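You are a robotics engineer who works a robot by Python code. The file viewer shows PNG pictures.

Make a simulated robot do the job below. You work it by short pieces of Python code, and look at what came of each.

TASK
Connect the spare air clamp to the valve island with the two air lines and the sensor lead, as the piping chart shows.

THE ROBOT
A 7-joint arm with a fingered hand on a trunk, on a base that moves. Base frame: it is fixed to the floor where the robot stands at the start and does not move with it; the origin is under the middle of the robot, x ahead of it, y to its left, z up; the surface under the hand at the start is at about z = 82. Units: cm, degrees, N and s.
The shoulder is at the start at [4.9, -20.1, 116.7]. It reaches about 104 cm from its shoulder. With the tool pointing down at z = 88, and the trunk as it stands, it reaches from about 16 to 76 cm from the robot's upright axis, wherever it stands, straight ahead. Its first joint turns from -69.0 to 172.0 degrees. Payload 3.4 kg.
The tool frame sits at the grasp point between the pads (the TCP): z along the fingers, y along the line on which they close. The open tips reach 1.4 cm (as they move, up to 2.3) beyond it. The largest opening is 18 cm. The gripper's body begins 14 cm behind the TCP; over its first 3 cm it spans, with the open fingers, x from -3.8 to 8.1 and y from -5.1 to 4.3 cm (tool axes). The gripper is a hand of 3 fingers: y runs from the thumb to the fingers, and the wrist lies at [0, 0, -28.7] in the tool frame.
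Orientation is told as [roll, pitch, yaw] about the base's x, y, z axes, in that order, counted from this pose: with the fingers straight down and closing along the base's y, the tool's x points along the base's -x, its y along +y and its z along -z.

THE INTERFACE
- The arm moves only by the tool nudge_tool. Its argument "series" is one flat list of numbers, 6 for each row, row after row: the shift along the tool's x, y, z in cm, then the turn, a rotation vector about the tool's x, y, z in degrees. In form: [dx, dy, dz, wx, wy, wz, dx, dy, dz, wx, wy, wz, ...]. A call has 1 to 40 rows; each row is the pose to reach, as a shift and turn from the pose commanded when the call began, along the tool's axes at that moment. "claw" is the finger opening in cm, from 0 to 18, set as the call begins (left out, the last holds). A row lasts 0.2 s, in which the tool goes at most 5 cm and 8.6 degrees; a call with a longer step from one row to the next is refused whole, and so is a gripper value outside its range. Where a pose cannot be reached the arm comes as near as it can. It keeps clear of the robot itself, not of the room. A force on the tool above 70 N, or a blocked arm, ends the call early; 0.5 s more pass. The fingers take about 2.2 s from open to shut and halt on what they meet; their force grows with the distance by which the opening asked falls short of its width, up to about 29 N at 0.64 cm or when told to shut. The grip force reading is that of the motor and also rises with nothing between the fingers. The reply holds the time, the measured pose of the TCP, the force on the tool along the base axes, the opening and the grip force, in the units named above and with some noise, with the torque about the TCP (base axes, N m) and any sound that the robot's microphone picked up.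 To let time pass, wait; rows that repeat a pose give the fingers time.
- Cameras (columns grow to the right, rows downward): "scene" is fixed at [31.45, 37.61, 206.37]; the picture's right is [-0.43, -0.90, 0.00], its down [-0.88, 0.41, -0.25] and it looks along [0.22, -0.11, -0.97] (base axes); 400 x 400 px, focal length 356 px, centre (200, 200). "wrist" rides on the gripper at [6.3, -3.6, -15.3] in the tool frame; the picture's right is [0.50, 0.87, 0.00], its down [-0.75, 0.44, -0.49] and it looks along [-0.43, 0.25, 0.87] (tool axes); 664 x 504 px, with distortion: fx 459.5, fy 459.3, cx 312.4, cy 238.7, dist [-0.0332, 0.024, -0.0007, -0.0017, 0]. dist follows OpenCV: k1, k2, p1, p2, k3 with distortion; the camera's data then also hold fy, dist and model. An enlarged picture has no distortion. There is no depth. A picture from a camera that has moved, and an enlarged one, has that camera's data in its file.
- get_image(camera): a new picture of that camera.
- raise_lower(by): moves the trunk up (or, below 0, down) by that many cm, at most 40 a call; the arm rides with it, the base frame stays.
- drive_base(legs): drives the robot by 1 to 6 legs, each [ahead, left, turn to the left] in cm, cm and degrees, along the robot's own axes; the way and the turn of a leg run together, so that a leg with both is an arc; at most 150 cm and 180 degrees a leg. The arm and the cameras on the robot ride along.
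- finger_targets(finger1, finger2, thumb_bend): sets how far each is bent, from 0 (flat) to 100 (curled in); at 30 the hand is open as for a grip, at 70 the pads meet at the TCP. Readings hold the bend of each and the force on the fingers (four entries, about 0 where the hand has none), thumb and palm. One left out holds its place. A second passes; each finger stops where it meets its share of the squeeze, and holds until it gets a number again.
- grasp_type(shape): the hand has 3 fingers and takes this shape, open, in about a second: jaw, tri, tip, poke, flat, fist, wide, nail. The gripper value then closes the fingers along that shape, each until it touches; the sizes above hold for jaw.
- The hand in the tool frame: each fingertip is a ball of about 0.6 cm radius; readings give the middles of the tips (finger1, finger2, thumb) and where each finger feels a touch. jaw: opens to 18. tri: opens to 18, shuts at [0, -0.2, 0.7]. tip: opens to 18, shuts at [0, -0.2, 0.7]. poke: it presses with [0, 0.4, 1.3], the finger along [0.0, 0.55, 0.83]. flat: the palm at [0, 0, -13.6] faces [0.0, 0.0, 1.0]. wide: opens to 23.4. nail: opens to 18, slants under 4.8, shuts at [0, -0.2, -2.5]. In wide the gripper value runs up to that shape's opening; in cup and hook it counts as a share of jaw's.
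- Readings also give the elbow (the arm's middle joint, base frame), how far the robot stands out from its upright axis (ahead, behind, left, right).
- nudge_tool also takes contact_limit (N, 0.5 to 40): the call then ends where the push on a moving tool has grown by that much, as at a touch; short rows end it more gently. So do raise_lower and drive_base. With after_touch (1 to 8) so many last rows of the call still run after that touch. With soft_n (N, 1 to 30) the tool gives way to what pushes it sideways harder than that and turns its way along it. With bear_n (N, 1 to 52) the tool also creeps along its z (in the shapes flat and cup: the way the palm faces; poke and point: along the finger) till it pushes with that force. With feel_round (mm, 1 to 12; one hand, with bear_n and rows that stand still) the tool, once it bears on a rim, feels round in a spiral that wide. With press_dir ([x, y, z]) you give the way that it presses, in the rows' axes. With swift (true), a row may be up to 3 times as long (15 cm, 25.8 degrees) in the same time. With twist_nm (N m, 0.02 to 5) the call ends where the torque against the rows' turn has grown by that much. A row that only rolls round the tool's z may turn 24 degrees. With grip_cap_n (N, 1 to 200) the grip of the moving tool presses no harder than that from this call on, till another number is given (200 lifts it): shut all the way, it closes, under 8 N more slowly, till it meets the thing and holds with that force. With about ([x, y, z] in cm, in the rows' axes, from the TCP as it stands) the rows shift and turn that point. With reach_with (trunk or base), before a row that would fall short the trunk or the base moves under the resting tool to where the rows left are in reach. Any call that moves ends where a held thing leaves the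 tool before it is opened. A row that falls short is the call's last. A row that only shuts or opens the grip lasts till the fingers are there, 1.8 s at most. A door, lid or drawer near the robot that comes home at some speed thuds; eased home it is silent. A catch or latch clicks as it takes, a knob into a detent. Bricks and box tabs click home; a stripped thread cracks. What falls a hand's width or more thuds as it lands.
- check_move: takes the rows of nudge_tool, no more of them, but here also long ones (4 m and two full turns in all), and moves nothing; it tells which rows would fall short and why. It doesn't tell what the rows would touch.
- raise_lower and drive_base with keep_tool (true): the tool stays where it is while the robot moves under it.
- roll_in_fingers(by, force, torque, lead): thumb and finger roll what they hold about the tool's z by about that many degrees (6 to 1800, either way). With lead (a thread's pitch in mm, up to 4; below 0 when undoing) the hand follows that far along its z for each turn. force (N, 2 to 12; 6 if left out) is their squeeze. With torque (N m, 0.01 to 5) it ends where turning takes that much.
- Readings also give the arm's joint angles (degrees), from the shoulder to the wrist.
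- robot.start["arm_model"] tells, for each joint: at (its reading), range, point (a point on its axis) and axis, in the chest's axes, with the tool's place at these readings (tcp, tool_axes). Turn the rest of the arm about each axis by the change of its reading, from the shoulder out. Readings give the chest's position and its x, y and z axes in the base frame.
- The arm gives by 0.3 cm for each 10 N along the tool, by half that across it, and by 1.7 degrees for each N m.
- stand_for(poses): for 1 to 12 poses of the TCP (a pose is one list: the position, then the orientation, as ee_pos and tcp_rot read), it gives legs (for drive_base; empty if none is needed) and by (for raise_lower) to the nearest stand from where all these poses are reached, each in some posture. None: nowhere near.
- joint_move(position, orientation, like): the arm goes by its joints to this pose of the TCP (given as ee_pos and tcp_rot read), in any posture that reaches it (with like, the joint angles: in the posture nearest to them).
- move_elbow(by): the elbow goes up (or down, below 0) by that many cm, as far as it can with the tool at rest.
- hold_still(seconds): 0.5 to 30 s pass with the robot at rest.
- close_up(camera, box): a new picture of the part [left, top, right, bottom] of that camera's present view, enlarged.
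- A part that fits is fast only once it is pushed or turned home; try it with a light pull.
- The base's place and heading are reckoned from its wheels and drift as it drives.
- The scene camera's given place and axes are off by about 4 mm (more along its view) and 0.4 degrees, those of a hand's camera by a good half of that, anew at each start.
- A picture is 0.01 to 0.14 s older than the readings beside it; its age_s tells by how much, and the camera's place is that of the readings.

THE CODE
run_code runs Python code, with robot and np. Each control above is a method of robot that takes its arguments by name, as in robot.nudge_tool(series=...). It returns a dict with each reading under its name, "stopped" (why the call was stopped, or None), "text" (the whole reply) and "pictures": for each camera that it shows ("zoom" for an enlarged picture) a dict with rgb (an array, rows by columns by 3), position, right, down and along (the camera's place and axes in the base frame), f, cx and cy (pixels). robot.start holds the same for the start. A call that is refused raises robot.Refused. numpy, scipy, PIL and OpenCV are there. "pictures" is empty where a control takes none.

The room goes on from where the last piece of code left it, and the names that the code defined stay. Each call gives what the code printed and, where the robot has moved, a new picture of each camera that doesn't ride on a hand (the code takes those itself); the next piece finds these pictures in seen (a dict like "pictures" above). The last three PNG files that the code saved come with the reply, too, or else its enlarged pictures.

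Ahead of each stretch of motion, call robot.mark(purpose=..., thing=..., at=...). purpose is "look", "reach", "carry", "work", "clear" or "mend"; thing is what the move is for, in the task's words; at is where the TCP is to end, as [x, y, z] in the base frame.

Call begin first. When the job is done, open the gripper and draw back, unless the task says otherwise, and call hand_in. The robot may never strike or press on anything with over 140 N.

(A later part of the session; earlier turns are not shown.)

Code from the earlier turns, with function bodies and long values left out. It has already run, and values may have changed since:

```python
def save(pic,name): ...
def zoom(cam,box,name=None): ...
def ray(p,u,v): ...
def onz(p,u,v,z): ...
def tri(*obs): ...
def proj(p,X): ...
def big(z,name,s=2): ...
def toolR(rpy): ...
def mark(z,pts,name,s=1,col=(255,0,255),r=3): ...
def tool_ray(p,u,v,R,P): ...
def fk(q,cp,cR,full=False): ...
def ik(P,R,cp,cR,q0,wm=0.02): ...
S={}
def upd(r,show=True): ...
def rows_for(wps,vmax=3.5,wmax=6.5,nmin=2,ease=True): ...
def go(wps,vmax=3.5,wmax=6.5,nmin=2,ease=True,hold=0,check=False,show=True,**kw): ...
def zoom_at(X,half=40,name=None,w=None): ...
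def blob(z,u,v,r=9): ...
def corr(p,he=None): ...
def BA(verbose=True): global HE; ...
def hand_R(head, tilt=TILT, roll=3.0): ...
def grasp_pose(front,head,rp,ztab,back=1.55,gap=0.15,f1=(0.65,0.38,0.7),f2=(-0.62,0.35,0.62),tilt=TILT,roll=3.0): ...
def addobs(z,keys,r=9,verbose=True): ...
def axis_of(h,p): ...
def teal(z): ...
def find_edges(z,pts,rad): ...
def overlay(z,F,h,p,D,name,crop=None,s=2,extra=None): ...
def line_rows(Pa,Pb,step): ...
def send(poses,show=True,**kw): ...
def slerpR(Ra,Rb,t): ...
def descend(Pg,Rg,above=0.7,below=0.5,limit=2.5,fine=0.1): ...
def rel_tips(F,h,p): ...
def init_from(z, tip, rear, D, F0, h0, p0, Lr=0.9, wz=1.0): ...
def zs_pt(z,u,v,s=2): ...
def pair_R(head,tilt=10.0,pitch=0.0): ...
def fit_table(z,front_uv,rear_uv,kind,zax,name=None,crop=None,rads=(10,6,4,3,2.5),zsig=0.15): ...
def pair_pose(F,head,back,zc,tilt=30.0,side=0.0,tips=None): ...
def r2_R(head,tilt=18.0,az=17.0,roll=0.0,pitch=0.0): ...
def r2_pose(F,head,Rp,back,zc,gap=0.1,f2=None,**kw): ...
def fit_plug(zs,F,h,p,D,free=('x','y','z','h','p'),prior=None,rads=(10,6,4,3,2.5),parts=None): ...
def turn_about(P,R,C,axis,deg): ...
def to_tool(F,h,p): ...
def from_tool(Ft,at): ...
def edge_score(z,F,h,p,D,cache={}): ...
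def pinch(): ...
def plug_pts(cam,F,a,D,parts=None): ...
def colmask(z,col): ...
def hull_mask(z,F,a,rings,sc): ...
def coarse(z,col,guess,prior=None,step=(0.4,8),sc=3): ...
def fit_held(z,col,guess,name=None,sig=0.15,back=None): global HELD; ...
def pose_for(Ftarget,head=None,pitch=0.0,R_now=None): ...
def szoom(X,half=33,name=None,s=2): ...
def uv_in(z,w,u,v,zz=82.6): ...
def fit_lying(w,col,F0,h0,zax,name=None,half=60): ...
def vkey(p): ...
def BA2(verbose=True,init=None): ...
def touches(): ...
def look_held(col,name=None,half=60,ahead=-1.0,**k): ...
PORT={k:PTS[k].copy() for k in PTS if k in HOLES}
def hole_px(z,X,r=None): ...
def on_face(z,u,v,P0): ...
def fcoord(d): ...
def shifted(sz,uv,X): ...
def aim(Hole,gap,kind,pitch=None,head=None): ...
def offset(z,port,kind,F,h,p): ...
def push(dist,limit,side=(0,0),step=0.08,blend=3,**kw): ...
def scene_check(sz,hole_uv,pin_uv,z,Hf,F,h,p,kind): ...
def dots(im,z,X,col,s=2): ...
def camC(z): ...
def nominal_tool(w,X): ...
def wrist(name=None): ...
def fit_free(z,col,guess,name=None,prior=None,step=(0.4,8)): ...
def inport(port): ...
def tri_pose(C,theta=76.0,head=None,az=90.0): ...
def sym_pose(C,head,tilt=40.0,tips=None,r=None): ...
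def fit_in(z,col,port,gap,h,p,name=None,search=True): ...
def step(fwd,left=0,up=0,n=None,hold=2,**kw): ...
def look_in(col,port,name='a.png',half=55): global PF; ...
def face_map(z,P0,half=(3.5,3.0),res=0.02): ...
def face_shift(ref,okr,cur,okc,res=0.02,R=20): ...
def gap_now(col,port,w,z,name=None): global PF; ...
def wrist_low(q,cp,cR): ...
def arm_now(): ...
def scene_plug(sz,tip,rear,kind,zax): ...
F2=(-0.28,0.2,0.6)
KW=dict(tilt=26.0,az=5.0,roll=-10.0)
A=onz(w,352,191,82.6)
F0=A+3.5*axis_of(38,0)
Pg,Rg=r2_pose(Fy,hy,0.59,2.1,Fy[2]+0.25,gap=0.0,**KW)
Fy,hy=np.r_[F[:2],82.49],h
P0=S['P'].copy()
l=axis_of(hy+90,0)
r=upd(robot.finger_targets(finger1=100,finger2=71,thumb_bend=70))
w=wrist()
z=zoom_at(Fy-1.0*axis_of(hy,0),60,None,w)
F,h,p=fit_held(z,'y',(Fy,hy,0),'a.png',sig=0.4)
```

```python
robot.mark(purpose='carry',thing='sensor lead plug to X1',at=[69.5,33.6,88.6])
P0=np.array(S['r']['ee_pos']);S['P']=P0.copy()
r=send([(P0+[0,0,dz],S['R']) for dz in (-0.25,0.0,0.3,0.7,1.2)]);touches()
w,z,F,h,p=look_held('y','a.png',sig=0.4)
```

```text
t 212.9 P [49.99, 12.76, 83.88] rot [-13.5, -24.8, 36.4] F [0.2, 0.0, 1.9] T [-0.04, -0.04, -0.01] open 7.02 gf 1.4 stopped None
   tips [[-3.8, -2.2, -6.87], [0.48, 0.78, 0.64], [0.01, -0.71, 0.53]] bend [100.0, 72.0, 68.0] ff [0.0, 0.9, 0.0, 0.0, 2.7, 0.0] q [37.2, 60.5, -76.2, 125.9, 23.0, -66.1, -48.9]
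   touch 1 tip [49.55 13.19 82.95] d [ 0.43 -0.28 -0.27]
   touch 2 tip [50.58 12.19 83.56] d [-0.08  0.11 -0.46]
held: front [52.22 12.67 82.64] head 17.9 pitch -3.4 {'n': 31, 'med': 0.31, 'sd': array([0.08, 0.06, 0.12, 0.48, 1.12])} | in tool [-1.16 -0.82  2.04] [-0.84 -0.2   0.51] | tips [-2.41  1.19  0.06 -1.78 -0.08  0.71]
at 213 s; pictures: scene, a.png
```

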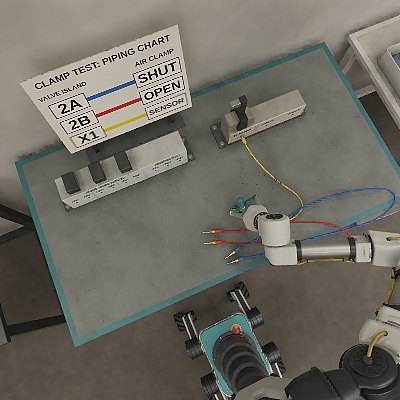

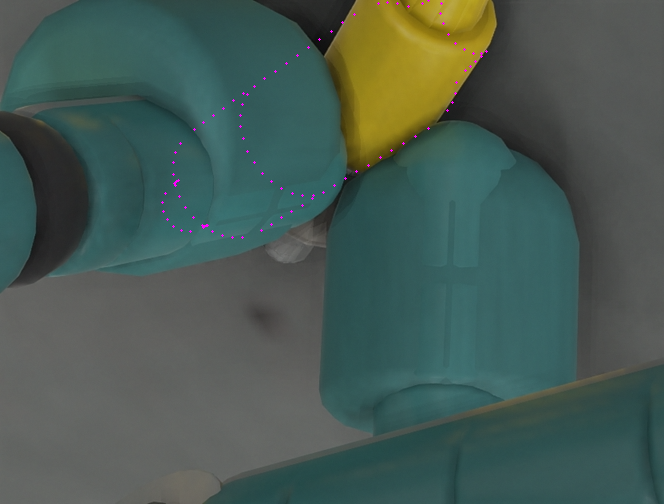

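```python
robot.mark(purpose='mend',thing='sensor lead, second plug',at=[float(x) for x in S['P']+[0,0,0.8]])
r=upd(robot.finger_targets(finger1=100,finger2=66,thumb_bend=61));touches()
w=wrist('b.png')
z=zoom_at(np.array([51,12.6,82.6]),70,'a.png',w)
```

```text
t 214.0 P [49.98, 12.75, 83.83] rot [-13.6, -24.7, 36.3] F [0.6, 0.6, 0.5] T [0.0, 0.02, -0.03] open 7.08 gf 0.1 stopped None
   tips [[-3.8, -2.2, -6.87], [-1.34, 0.77, 0.64], [0.02, -2.59, 0.66]] bend [100.0, 66.0, 61.0] ff [0.0, 0.0, 0.1, 0.0, 0.0, 0.1] q [37.1, 60.5, -76.3, 125.9, 23.0, -66.1, -48.9]
at 214 s; pictures: scene, b.png, a.png
```

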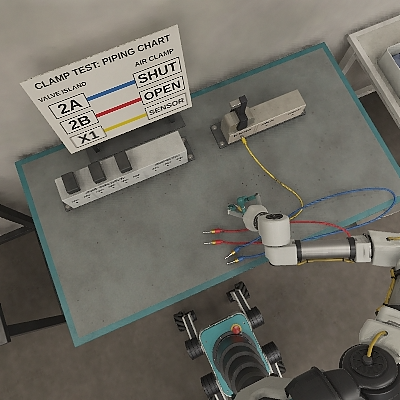

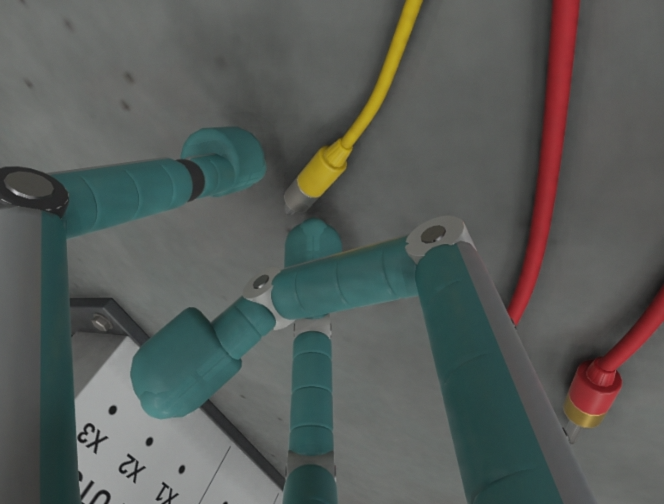

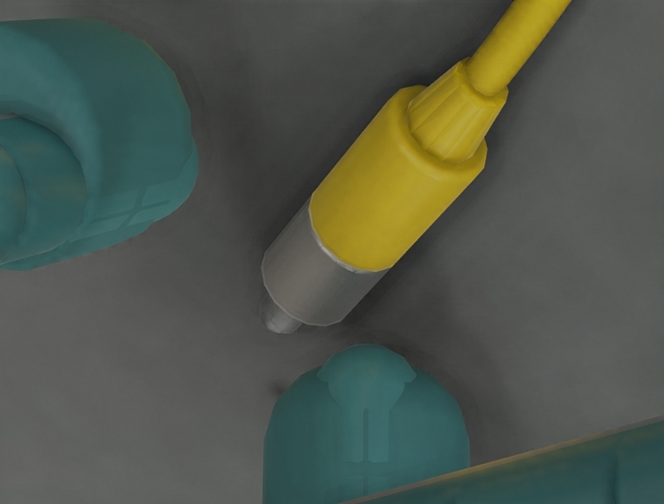

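```python
z1=zoom('wrist',[100,270,300,430],'a.png')
z2=zoom('wrist',[160,105,300,215],'b.png')
sz=szoom(np.array([52,12,88]),17,'c.png',2)
```

```text
at 214 s; pictures: a.png, b.png, c.png
```

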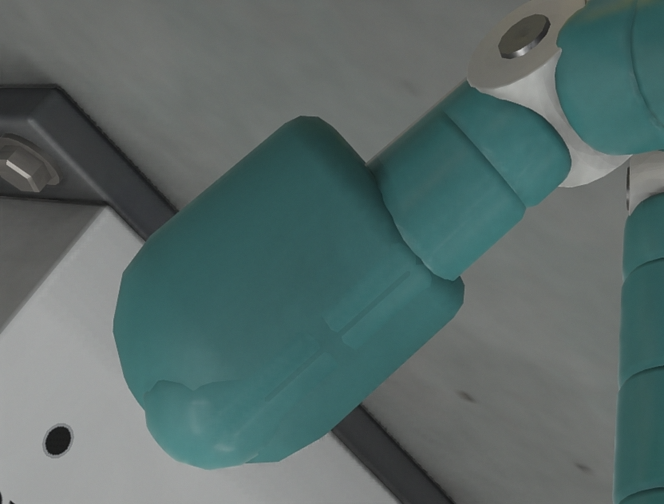

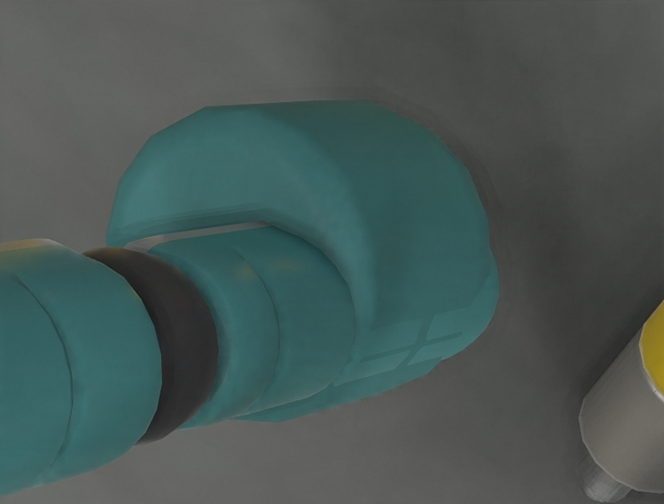

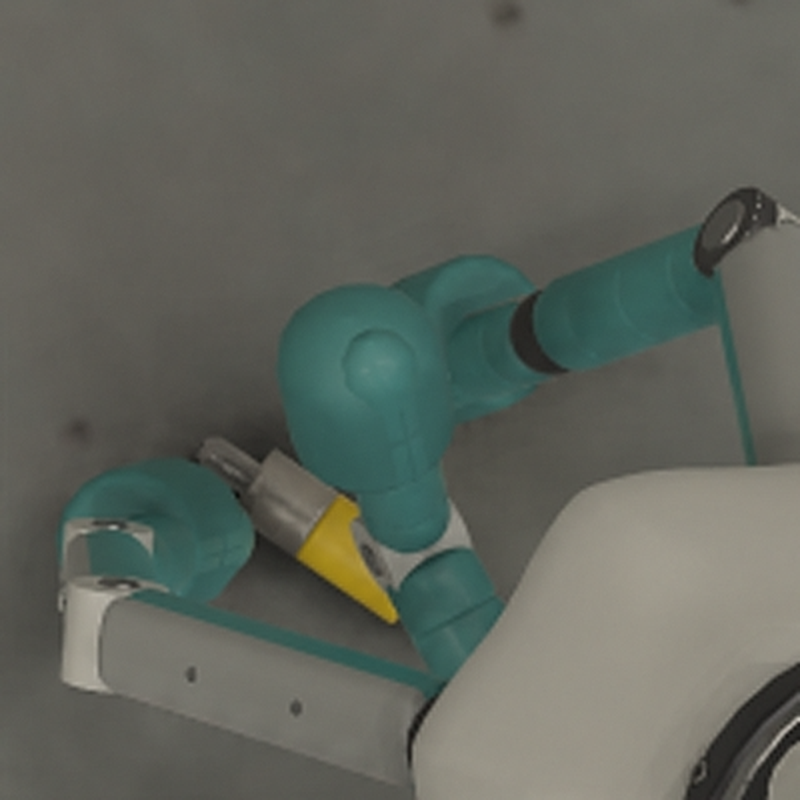

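```python
w=wrist()
A=onz(w,345,146,82.55)
Fy,hy,p=fit_lying(w,'y',A+3.7*axis_of(22,0),22,82.55,'a.png')
KW=dict(tilt=26.0,az=6.0,roll=-9.0)
Pg,Rg=r2_pose(Fy,hy,0.59,2.2,82.7,gap=0.0,f2=(-0.32,0.23,0.5),**KW)
print(Pg,S['P'],rel_tips(Fy,hy,0))
```

```text
lying [51.63 12.96 82.5 ] 28.7 0.7 {'n': 105, 'med': 0.24, 'sd': array([0.02, 0.01, 0.02, 0.07, 0.26])} | tips [-0.11  1.29  1.06 -1.23 -2.16  1.21]
[48.8  12.53 83.06] [50.   12.63 83.73] [[-1.08  0.05  9.36]
 [-0.13  1.29  1.06]
 [-1.24 -2.16  1.2 ]]
at 214 s; pictures: a.png
```

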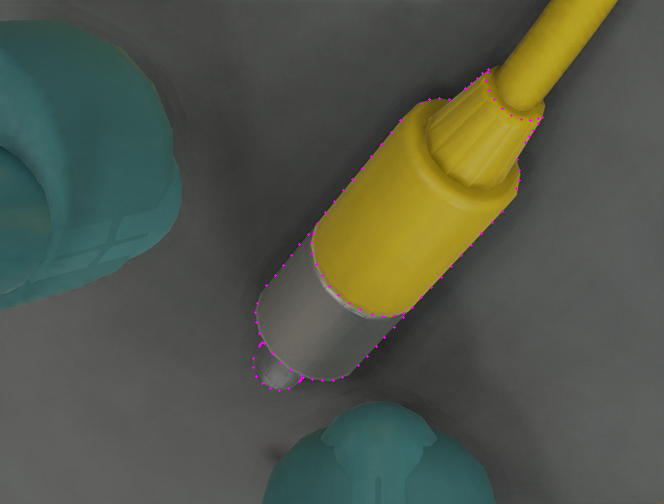

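```python
robot.mark(purpose='mend',thing='sensor lead, second plug',at=[float(x) for x in Pg])
go([(Pg+[0,0,1.0]+0.1*axis_of(hy+90,0),Rg)],vmax=0.7,grip_cap_n=6)
r=upd(robot.finger_targets(finger1=100,finger2=71,thumb_bend=62));touches()
w=wrist();Fy,hy,p=fit_lying(w,'y',Fy,hy,82.52)
Pg,Rg=r2_pose(Fy,hy,0.59,2.2,Fy[2]+0.2,gap=0.0,**KW)
send([(q,Rg) for q in line_rows(S['P'],Pg+[0,0,0.3],0.25)+line_rows(Pg+[0,0,0.3],Pg-[0,0,0.8],0.06)],contact_limit=2.2);touches()
w=wrist();F,h,p=fit_lying(w,'y',Fy,hy,82.52,'a.png')
```

```text
t 215.1 P [48.62, 12.77, 84.23] rot [-12.9, -24.4, 39.3] F [-0.5, -0.3, 0.2] T [-0.01, 0.0, 0.05] open 7.08 gf 0.0 stopped None
   tips [[-3.8, -2.2, -6.87], [-1.26, 0.72, 0.7], [0.02, -2.59, 0.66]] bend [100.0, 66.0, 61.0] ff [0.1, 0.0, 0.1, 0.0, 0.0, 0.1] q [37.0, 62.7, -76.6, 127.7, 24.4, -64.0, -51.7]
t 215.9 P [48.62, 12.78, 84.22] rot [-12.9, -24.4, 39.3] F [-0.4, -0.8, -0.4] T [-0.01, 0.03, 0.02] open 7.09 gf 0.1 stopped None
   tips [[-3.8, -2.2, -6.87], [-0.36, 0.35, 0.52], [0.02, -2.47, 0.65]] bend [100.0, 71.0, 62.0] ff [0.0, 0.0, 0.0, 0.0, 0.0, 0.0] q [37.0, 62.7, -76.6, 127.7, 24.4, -64.0, -51.7]
lying [51.55 12.98 82.51] 28.7 0.7 {'n': 106, 'med': 0.21, 'sd': array([0.03, 0.02, 0.03, 0.07, 0.25])} | tips [-2.13  1.44  1.18 -2.15 -1.4   1.48]
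t 218.6 P [48.66, 12.57, 83.26] rot [-12.8, -24.4, 39.8] F [0.6, 0.0, 1.6] T [-0.01, -0.02, 0.0] open 7.09 gf 1.1 stopped stopped in row 11: the force on the tool changed by as much as was asked; the commanded pose now lies on the row's line, as far along as the tool got
   tips [[-3.8, -2.2, -6.87], [-0.17, 0.13, 0.46], [0.02, -2.47, 0.65]] bend [100.0, 71.0, 62.0] ff [0.0, 2.3, 0.0, 0.0, 0.0, 0.0] q [36.4, 62.7, -76.8, 126.5, 23.9, -62.4, -52.4]
   touch 1 tip [48.91 12.81 82.9 ] d [-0.02  0.21 -0.84]
lying [51.71 12.67 82.61] 26.4 0.3 {'n': 98, 'med': 0.25, 'sd': array([0.03, 0.02, 0.03, 0.08, 0.25])} | tips [-2.46  1.2   0.31 -2.19 -1.39  0.58]
at 219 s; pictures: scene, a.png
```

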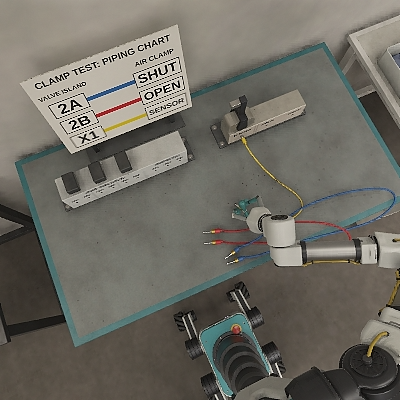

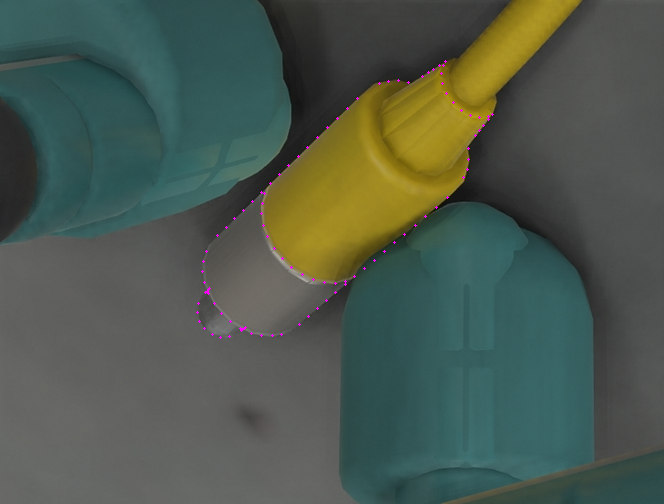

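```python
Fy,hy=F,h
r=upd(robot.finger_targets(finger1=100,finger2=71,thumb_bend=69)); print(r.get('mean force'));touches()
w=wrist();z=zoom_at(Fy-1.0*axis_of(hy,0),60,None,w)
F,h,p=fit_held(z,'y',(Fy,hy,0),'a.png',sig=0.4)
```

```text
t 220.1 P [48.69, 12.55, 83.31] rot [-12.8, -24.4, 39.8] F [1.0, -1.0, 1.8] T [0.01, -0.02, 0.01] open 7.22 gf 3.8 stopped None
   tips [[-3.8, -2.2, -6.87], [-0.42, 0.3, 0.65], [0.02, -1.71, 0.89]] bend [100.0, 71.0, 67.0] ff [0.0, 4.9, 0.0, 0.0, 3.6, 0.0] q [36.4, 62.7, -76.8, 126.5, 23.9, -62.4, -52.3]
[0.21, -0.27, 1.95]
   touch 1 tip [49.11 13.09 82.85] d [ 0.05 -0.19 -0.46]
   touch 2 tip [50.02 11.24 82.86] d [-0.24  0.39 -0.1 ]
held: front [51.56 12.92 82.61] head 25.6 pitch 0.8 {'n': 77, 'med': 0.27, 'sd': array([0.04, 0.03, 0.03, 0.09, 0.3 ])} | in tool [-1.99 -0.97  1.94] [-0.89 -0.15  0.43] | tips [-2.15  1.03  0.27 -2.13 -1.04  0.27]
at 220 s; pictures: scene, a.png
```

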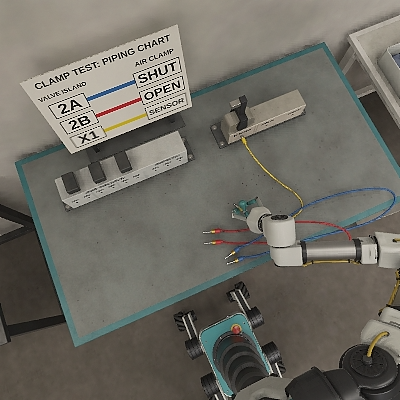

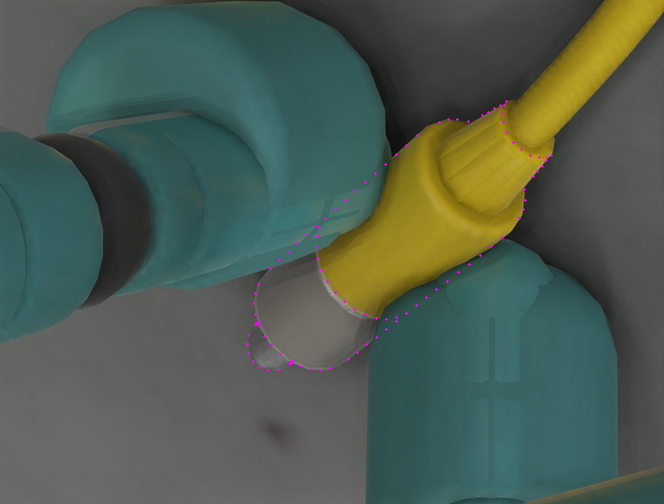

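```python
P0=S['P'].copy()
r=send([(P0-[0,0,dz],S['R']) for dz in (0.08,0.16,0.24,0.24)]);touches()
w,z,F,h,p=look_held('y',None,sig=0.4)
robot.mark(purpose='carry',thing='sensor lead plug to X1',at=[69.5,33.6,88.6])
P0=S['P'].copy()
r=send([(P0+[0,0,dz],S['R']) for dz in (0.05,0.25,0.6,1.1,1.6)]);touches()
w,z,F,h,p=look_held('y','a.png',sig=0.4)
```

```text
t 221.5 P [48.67, 12.4, 83.19] rot [-12.9, -24.4, 39.8] F [-0.5, 0.1, 5.9] T [-0.01, -0.02, -0.02] open 7.22 gf 5.5 stopped None
   tips [[-3.8, -2.2, -6.87], [-0.35, 0.41, 0.52], [0.08, -1.54, 0.88]] bend [100.0, 71.0, 67.0] ff [0.1, 5.8, 0.1, 0.0, 5.4, 0.0] q [36.4, 62.6, -76.8, 126.3, 23.9, -62.3, -52.4]
   touch 1 tip [48.92 12.98 82.79] d [ 0.17 -0.23 -0.44]
   touch 2 tip [49.86 11.19 82.69] d [-0.02  0.3  -0.13]
held: front [51.51 12.97 82.5 ] head 27.1 pitch 1.1 {'n': 75, 'med': 0.24, 'sd': array([0.04, 0.03, 0.04, 0.1 , 0.29])} | in tool [-2.04 -0.86  1.9 ] [-0.9  -0.13  0.43] | tips [-2.26  1.07  0.31 -2.24 -0.96  0.2 ]
t 222.9 P [48.72, 12.3, 84.61] rot [-12.7, -24.4, 39.8] F [0.6, 0.1, 0.2] T [-0.05, 0.0, 0.02] open 7.22 gf 3.4 stopped None
   tips [[-3.8, -2.2, -6.87], [-0.36, 0.43, 0.68], [0.02, -1.56, 0.85]] bend [100.0, 70.0, 67.0] ff [0.1, 3.5, 0.1, 0.0, 3.3, 0.1] q [37.3, 63.4, -76.2, 128.1, 25.4, -63.6, -52.7]
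   touch 1 tip [49.04 12.92 84.07] d [ 0.03 -0.32 -0.06]
   touch 2 tip [49.95 11.1  84.16] d [-0.15  0.36 -0.12]
held: front [51.38 13.14 83.7 ] head 26.2 pitch 0.2 {'n': 71, 'med': 0.33, 'sd': array([0.04, 0.03, 0.04, 0.13, 0.3 ])} | in tool [-2.01 -0.77  2.01] [-0.89 -0.14  0.44] | tips [-2.22  0.97  0.27 -2.21 -1.06  0.36]
at 223 s; pictures: scene, a.png
```

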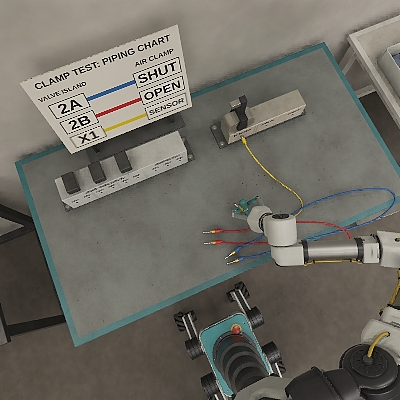

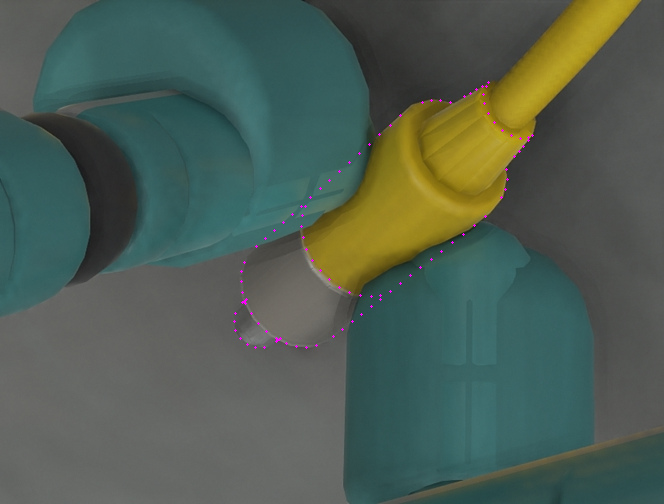

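```python
sz=zoom('scene',[220,120,400,300]);big(sz,'a.png',2)
Pt,Rt=aim(PORT['X1'],1.5,'y',pitch=0.0)
print(Pt,S['P'])
mid=np.array([60.5,24.0,85.6])
go([(mid,slerpR(S['R'],Rt,0.3)),(Pt+[-2.5,-1.0,-0.3],slerpR(S['R'],Rt,0.9)),(Pt,Rt)],vmax=1.3,wmax=3,check=True)
```

```text
[68.79 34.32 88.66] [48.64 12.41 84.5 ]
26 every row is in reach
fingertips at the last pose, as now bent (base frame): [[69.5, 33.8, 96.8], [69.4, 34.8, 88.2], [69.4, 32.8, 88.2]]
at 223 s; pictures: scene, a.png
```

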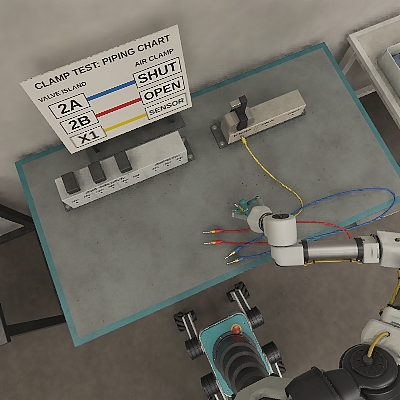

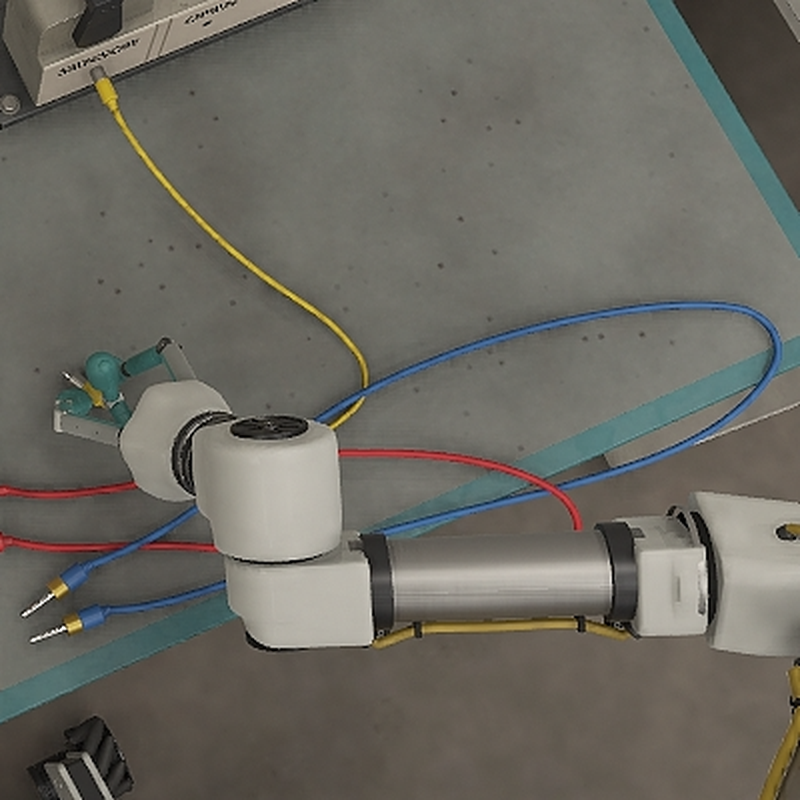

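```python
robot.mark(purpose='carry',thing='sensor lead plug to X1',at=[float(x) for x in Pt])
R0=S['R'].copy()
go([(np.array([61.5,26.0,85.0]),slerpR(R0,Rt,0.2))],vmax=1.3,wmax=3);touches()
w,z,F,h,p=look_held('y','a.png',sig=0.4)
sz=zoom('scene',[180,110,360,290]);big(sz,'b.png',2)
```

```text
t 226.8 P [61.51, 25.94, 85.15] rot [-12.5, -24.3, 34.3] F [0.1, -0.7, 0.1] T [0.01, 0.0, 0.02] open 7.22 gf 3.3 stopped None
   tips [[-3.8, -2.2, -6.87], [-0.3, 0.41, 0.48], [0.02, -1.56, 0.85]] bend [100.0, 71.0, 67.0] ff [0.0, 3.4, 0.0, 0.1, 3.3, 0.1] q [48.6, 34.8, -75.9, 106.2, 30.1, -76.0, -51.0]
   touch 1 tip [61.76 26.47 84.77] d [ 0.25 -0.32 -0.37]
   touch 2 tip [62.62 24.63 84.69] d [-0.23  0.4  -0.14]
held: front [64.07 26.54 84.13] head 29.0 pitch -1.2 {'n': 76, 'med': 0.27, 'sd': array([0.04, 0.02, 0.04, 0.1 , 0.26])} | in tool [-1.92 -0.48  2.08] [-0.9   0.    0.44] | tips [-2.15  1.03  0.54 -2.29 -1.    0.47]
at 227 s; pictures: scene, a.png, b.png
```

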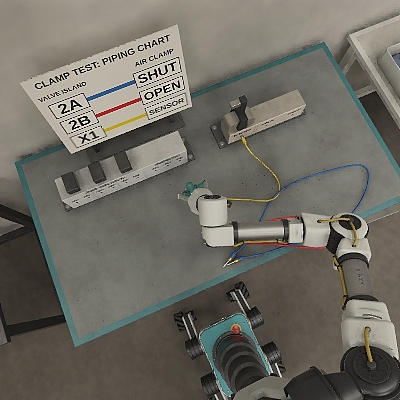

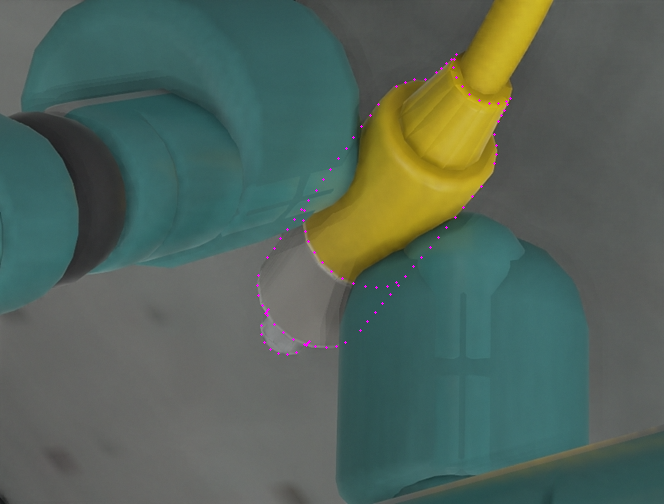

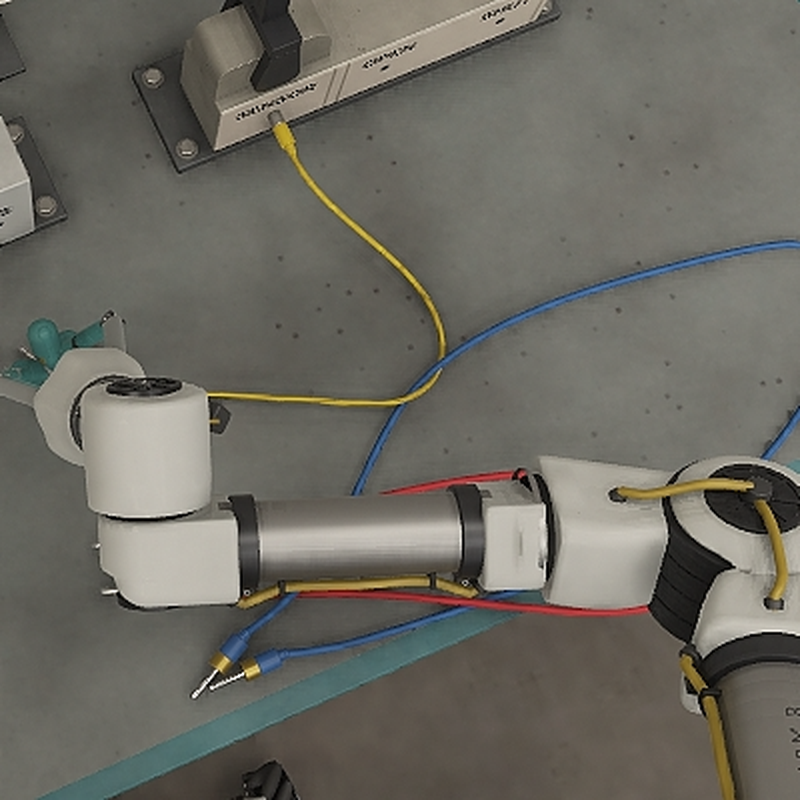

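```python
P1,R1=pose_for(np.array([67.0,39.5,83.0]),head=22.0,pitch=p)
robot.mark(purpose='carry',thing='sensor lead plug to X1',at=[float(x) for x in P1])
go([(S['P']*0.7+P1*0.3+[0,0,-0.6],slerpR(S['R'],R1,0.2)),(P1,R1)],vmax=1.6,wmax=3);touches()
r=send([(q,S['R']) for q in line_rows(S['P'],S['P']-[0,0,1.3],0.1)],contact_limit=4.5);touches()
w,z,F,h,p=look_held('y','a.png',sig=0.4)
sz=zoom('scene',[160,110,340,290]);big(sz,'b.png',2)
```

```text
t 230.3 P [64.53, 39.39, 83.98] rot [-12.2, -24.6, 27.1] F [-0.5, -1.0, -1.0] T [0.02, -0.01, 0.02] open 7.22 gf 2.8 stopped None
   tips [[-3.8, -2.2, -6.87], [-0.3, 0.41, 0.48], [0.02, -1.56, 0.85]] bend [100.0, 71.0, 67.0] ff [0.0, 3.4, 0.1, 0.0, 3.5, 0.1] q [51.0, 13.4, -78.1, 87.9, 25.6, -80.9, -42.0]
   touch 1 tip [64.84 39.89 83.6 ] d [ 0.38 -0.34 -0.47]
   touch 2 tip [65.48 37.96 83.52] d [-0.1   0.45 -0.08]
t 232.8 P [64.53, 39.31, 83.32] rot [-12.3, -24.6, 27.0] F [0.3, 0.1, 1.5] T [-0.03, 0.02, 0.0] open 7.22 gf 4.1 stopped stopped in row 10: the force on the tool changed by as much as was asked; the commanded pose now lies on the row's line, as far along as the tool got
   tips [[-3.8, -2.2, -6.87], [-0.3, 0.41, 0.48], [0.02, -1.56, 0.85]] bend [100.0, 71.0, 67.0] ff [0.0, 4.2, 0.1, 0.0, 4.2, 0.0] q [50.7, 13.3, -78.3, 87.1, 25.3, -80.1, -42.1]
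   touch 1 tip [64.84 39.8  82.94] d [ 0.34 -0.24 -0.33]
   touch 2 tip [65.47 37.88 82.86] d [-0.13  0.47 -0.08]
held: front [67.19 39.68 82.4 ] head 23.7 pitch 0.8 {'n': 80, 'med': 0.36, 'sd': array([0.05, 0.02, 0.04, 0.08, 0.29])} | in tool [-1.94 -0.47  1.91] [-0.91  0.03  0.41] | tips [-2.06  1.04  0.44 -2.25 -0.98  0.36]
at 233 s; pictures: scene, a.png, b.png
```

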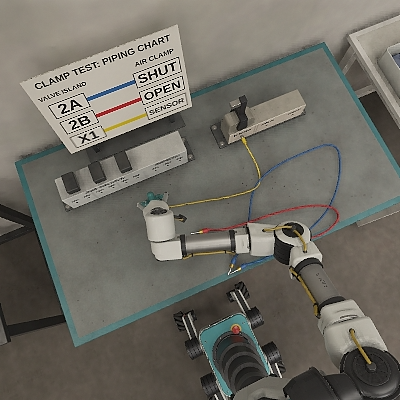

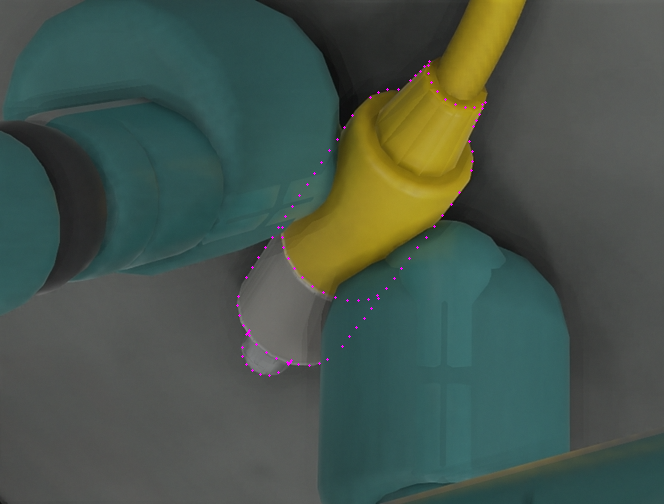

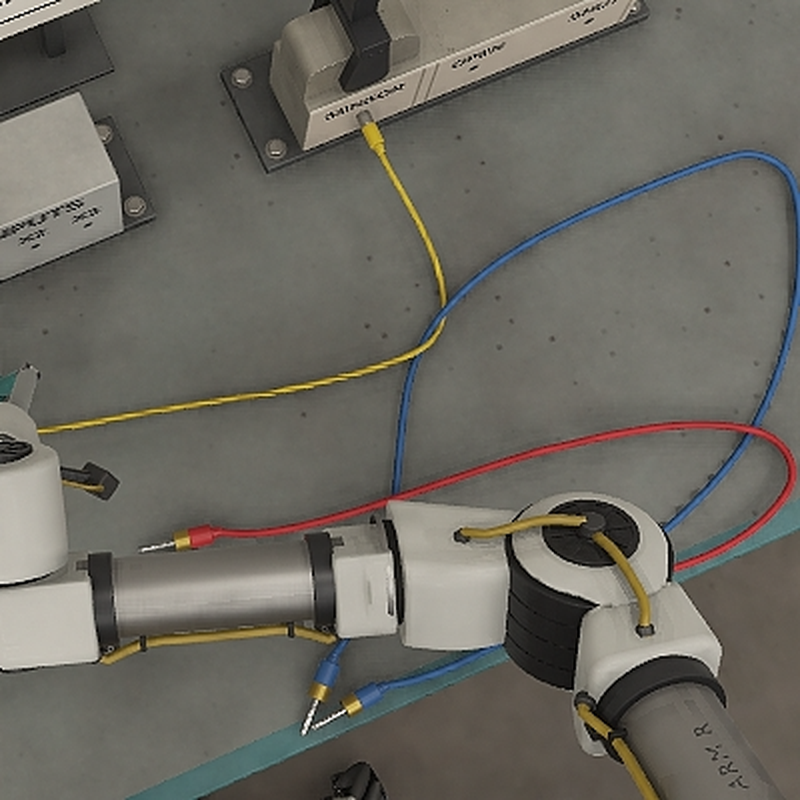

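```python
P1,R1=pose_for(np.array([69.3,33.2,82.85]),head=0.0,pitch=p)
robot.mark(purpose='carry',thing='sensor lead plug to X1',at=[float(x) for x in P1])
Pm,Rm=pose_for(np.array([67.0,36.2,82.9]),head=10.0,pitch=p)
go([(Pm,Rm),(P1,R1)],vmax=1.2,wmax=4);touches()
r=send([(q,S['R']) for q in line_rows(S['P'],S['P']-[0,0,1.2],0.1)],contact_limit=4.5);touches()
w,z,F,h,p=look_held('y','a.png',sig=0.4);save(w,'c.png')
sz=zoom('scene',[160,110,340,290]);big(sz,'b.png',2)
```

```text
t 235.1 P [66.78, 33.84, 83.7] rot [-12.5, -24.5, 3.4] F [-0.8, 0.1, 0.2] T [0.0, -0.01, 0.03] open 7.22 gf 3.2 stopped None
   tips [[-3.8, -2.2, -6.87], [-0.34, 0.41, 0.56], [-0.03, -1.45, 0.86]] bend [100.0, 71.0, 67.0] ff [0.0, 3.3, 0.1, 0.0, 3.3, 0.0] q [50.5, 9.8, -73.6, 79.4, 22.6, -89.0, -26.9]
   touch 1 tip [67.34 34.15 83.26] d [ 0.12 -0.4  -0.33]
   touch 2 tip [67.12 32.26 83.23] d [ 0.01  0.44 -0.22]
t 237.4 P [66.6, 33.9, 83.47] rot [-12.4, -24.4, 3.4] F [0.2, -0.8, 3.1] T [0.0, 0.01, -0.01] open 7.2 gf 3.7 stopped stopped in row 9: the force on the tool changed by as much as was asked; the commanded pose now lies on the row's line, as far along as the tool got
   tips [[-3.8, -2.2, -6.87], [-0.35, 0.44, 0.6], [-0.03, -1.45, 0.86]] bend [100.0, 70.0, 67.0] ff [0.0, 4.2, 0.0, 0.1, 3.8, 0.0] q [50.3, 9.7, -73.7, 79.0, 22.3, -88.5, -26.8]
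   touch 1 tip [67.18 34.24 82.99] d [ 0.08 -0.37 -0.24]
   touch 2 tip [66.94 32.32 83.  ] d [ 0.01  0.41 -0.16]
held: front [69.26 33.05 82.63] head -3.5 pitch 1.0 {'n': 79, 'med': 0.26, 'sd': array([0.05, 0.  , 0.04, 0.08, 0.3 ])} | in tool [-1.99 -0.54  1.96] [-0.91 -0.03  0.41] | tips [-2.08  1.01  0.37 -2.21 -0.92  0.38]
at 237 s; pictures: scene, a.png, c.png, b.png
```

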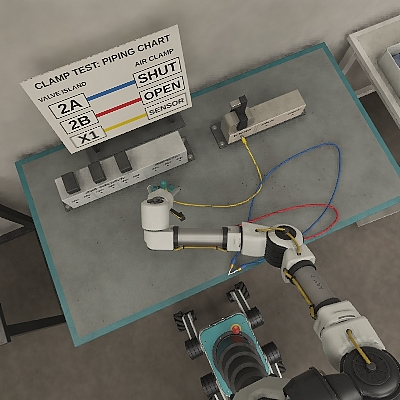

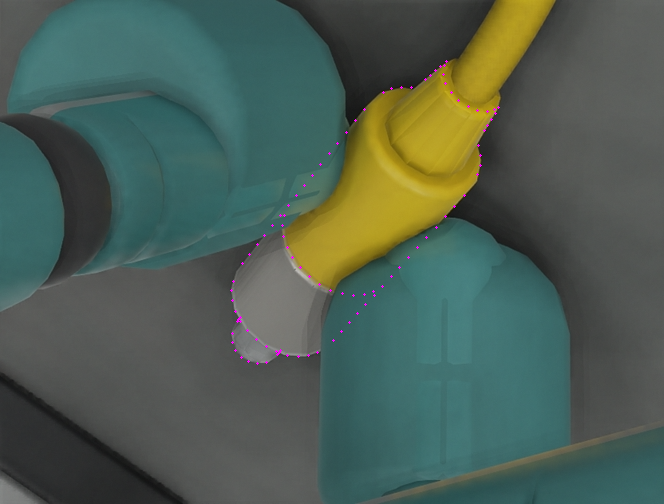

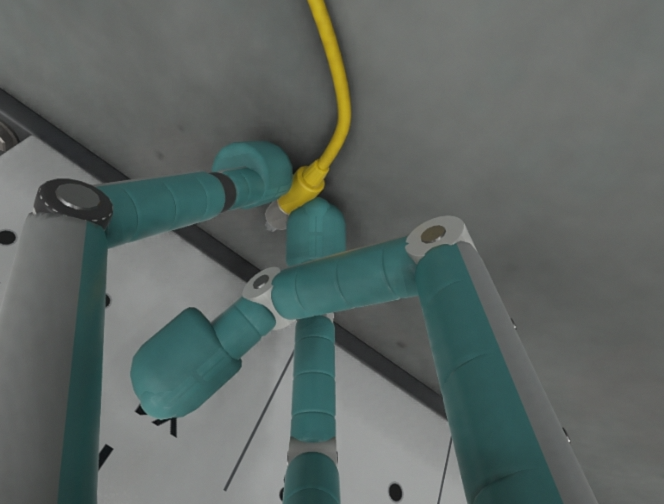

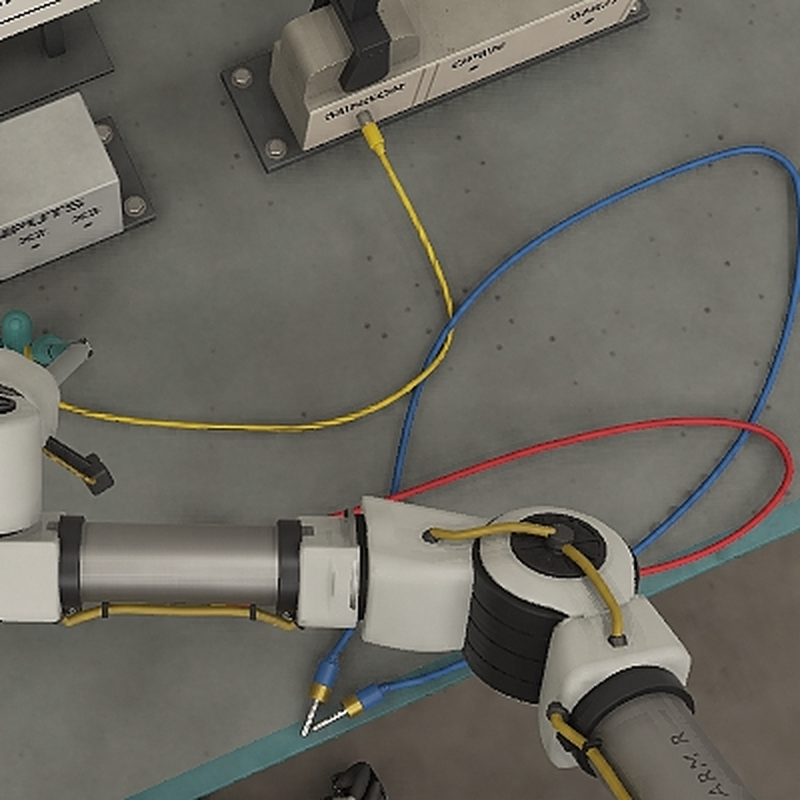

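```python
robot.mark(purpose='reach',thing='sensor lead, second plug',at=[float(x) for x in S['P']-[0,0,0.5]])
P0=S['P'].copy()
r=send([(q,S['R']) for q in line_rows(P0,P0-[0,0,0.6],0.1)]+[(P0-[0,0,0.6],S['R'])]*2,contact_limit=9);touches();print(r.get('mean force'))
w,z,F,h,p=look_held('y','a.png',sig=0.4)
```

```text
t 239.2 P [66.61, 33.97, 83.13] rot [-12.6, -24.8, 3.5] F [-0.4, -1.0, 9.9] T [-0.12, -0.05, 0.01] open 7.2 gf 5.7 stopped None
   tips [[-3.8, -2.2, -6.87], [-0.45, 0.39, 0.57], [0.04, -1.53, 0.83]] bend [100.0, 71.0, 67.0] ff [0.1, 5.2, 0.0, 0.0, 6.7, 0.0] q [50.1, 9.5, -73.9, 78.6, 21.9, -88.1, -26.7]
   touch 1 tip [67.27 34.27 82.74] d [-0.06 -0.45 -0.15]
   touch 2 tip [66.88 32.31 82.68] d [ 0.06  0.27 -0.2 ]
[-0.42, -0.58, 8.82]
held: front [69.22 33.16 82.5 ] head -3.8 pitch 0.9 {'n': 77, 'med': 0.27, 'sd': array([0.05, 0.  , 0.04, 0.08, 0.29])} | in tool [-2.04 -0.63  1.84] [-0.91 -0.04  0.42] | tips [-2.01  1.02  0.29 -2.27 -0.96  0.24]
at 239 s; pictures: scene, a.png
```

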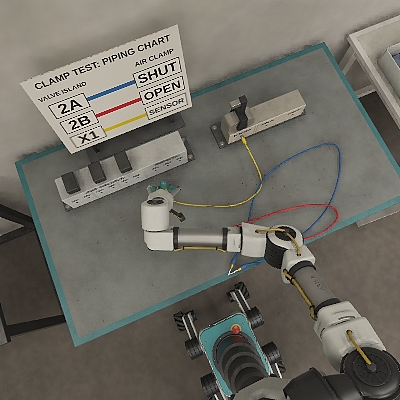

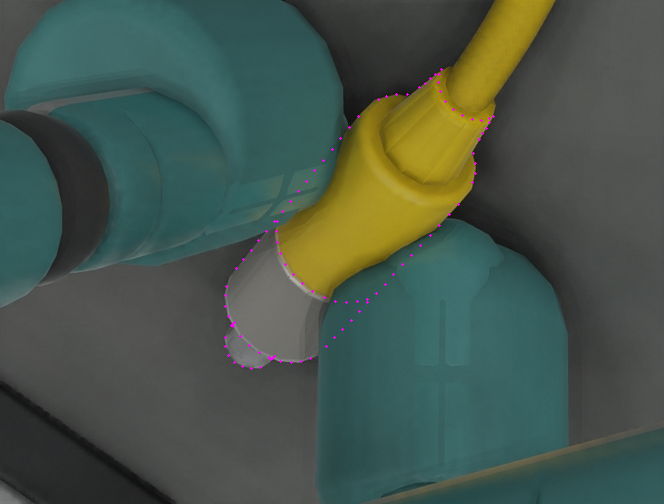

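```python
r=send([(S['P'],S['R'])]*2,grip_cap_n=9);touches()
w,z,F,h,p=look_held('y',None,sig=0.4)
Pt,Rt=aim(PORT['X1'],0.9,'y',pitch=0.0)
robot.mark(purpose='carry',thing='sensor lead plug to X1',at=[float(x) for x in Pt])
go([(S['P']+[0,0,1.0],S['R']),(Pt+[-1.2,0,-0.6],Rt),(Pt,Rt)],vmax=1.1,wmax=3);touches()
w,z,F,h,p=look_held('y','a.png',ahead=0.0,half=60,sig=0.4)
Hf,d=offset(z,'X1','y',F,h,p)
sz=szoom(PORT['X1']+[-1,0,0],16,'b.png')
```

```text
t 239.7 P [66.61, 33.96, 83.13] rot [-12.6, -24.8, 3.7] F [-0.4, -0.7, 8.7] T [-0.05, -0.02, 0.02] open 7.2 gf 5.6 stopped None
   tips [[-3.8, -2.2, -6.87], [-0.45, 0.39, 0.57], [0.04, -1.53, 0.83]] bend [100.0, 71.0, 67.0] ff [0.0, 5.1, 0.0, 0.0, 6.8, 0.0] q [50.1, 9.5, -73.9, 78.5, 21.9, -88.1, -26.7]
   touch 1 tip [67.27 34.26 82.74] d [-0.05 -0.42 -0.18]
   touch 2 tip [66.88 32.3  82.68] d [ 0.06  0.31 -0.2 ]
held: front [69.22 33.16 82.49] head -3.8 pitch 0.9 {'n': 77, 'med': 0.28, 'sd': array([0.05, 0.  , 0.04, 0.08, 0.29])} | in tool [-2.04 -0.62  1.85] [-0.91 -0.04  0.42] | tips [-2.02  1.02  0.3  -2.28 -0.96  0.25]
t 242.1 P [69.72, 34.31, 88.16] rot [-12.5, -23.7, 5.1] F [-0.4, -0.6, 0.2] T [0.01, 0.03, 0.01] open 7.18 gf 3.2 stopped None
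   tips [[-3.8, -2.2, -6.87], [-0.33, 0.51, 0.63], [0.02, -1.43, 0.75]] bend [100.0, 70.0, 67.0] ff [0.0, 3.1, 0.0, 0.0, 2.9, 0.0] q [55.1, 8.0, -71.2, 76.7, 26.3, -90.4, -31.7]
   touch 1 tip [70.28 34.72 87.63] d [ 0.28 -0.48 -0.38]
   touch 2 tip [70.01 32.77 87.76] d [ 0.04  0.53 -0.36]
held: front [72.31 32.87 87.73] head 1.1 pitch -0.1 {'n': 13, 'med': 0.16, 'sd': array([ 0.34,  0.92,  0.38, 13.93,  6.85])} | in tool [-2.21 -1.29  1.68] [-0.91  0.02  0.41] | tips [-2.11  1.84 -0.17 -2.42 -0.1  -0.04]
hole [73.95 33.47 87.82] px [250.1 361.7] gap 0.72 left 0.63 up 0.09
at 243 s; pictures: scene, a.png, b.png
```

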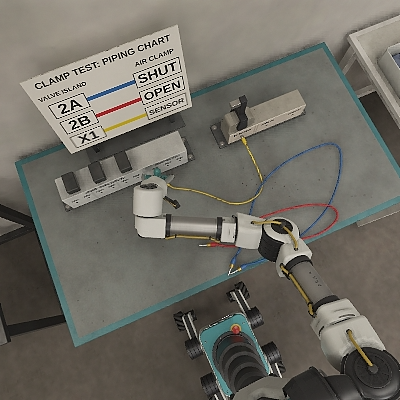

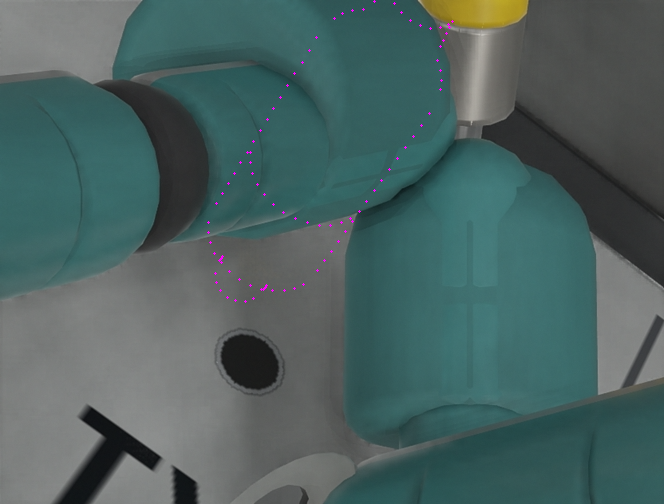

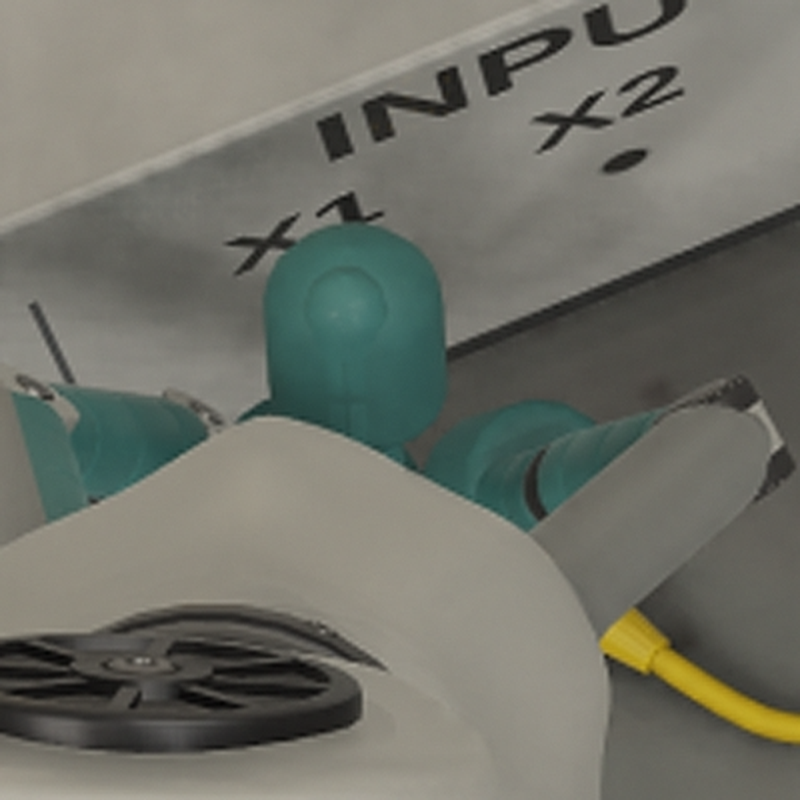

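```python
w=wrist('a.png')
z=zoom_at(np.array([69,33,82.6]),90,'b.png',w)
sz=szoom(np.array([66,30,82.6]),33,'c.png')
```

```text
at 243 s; pictures: a.png, b.png, c.png
```

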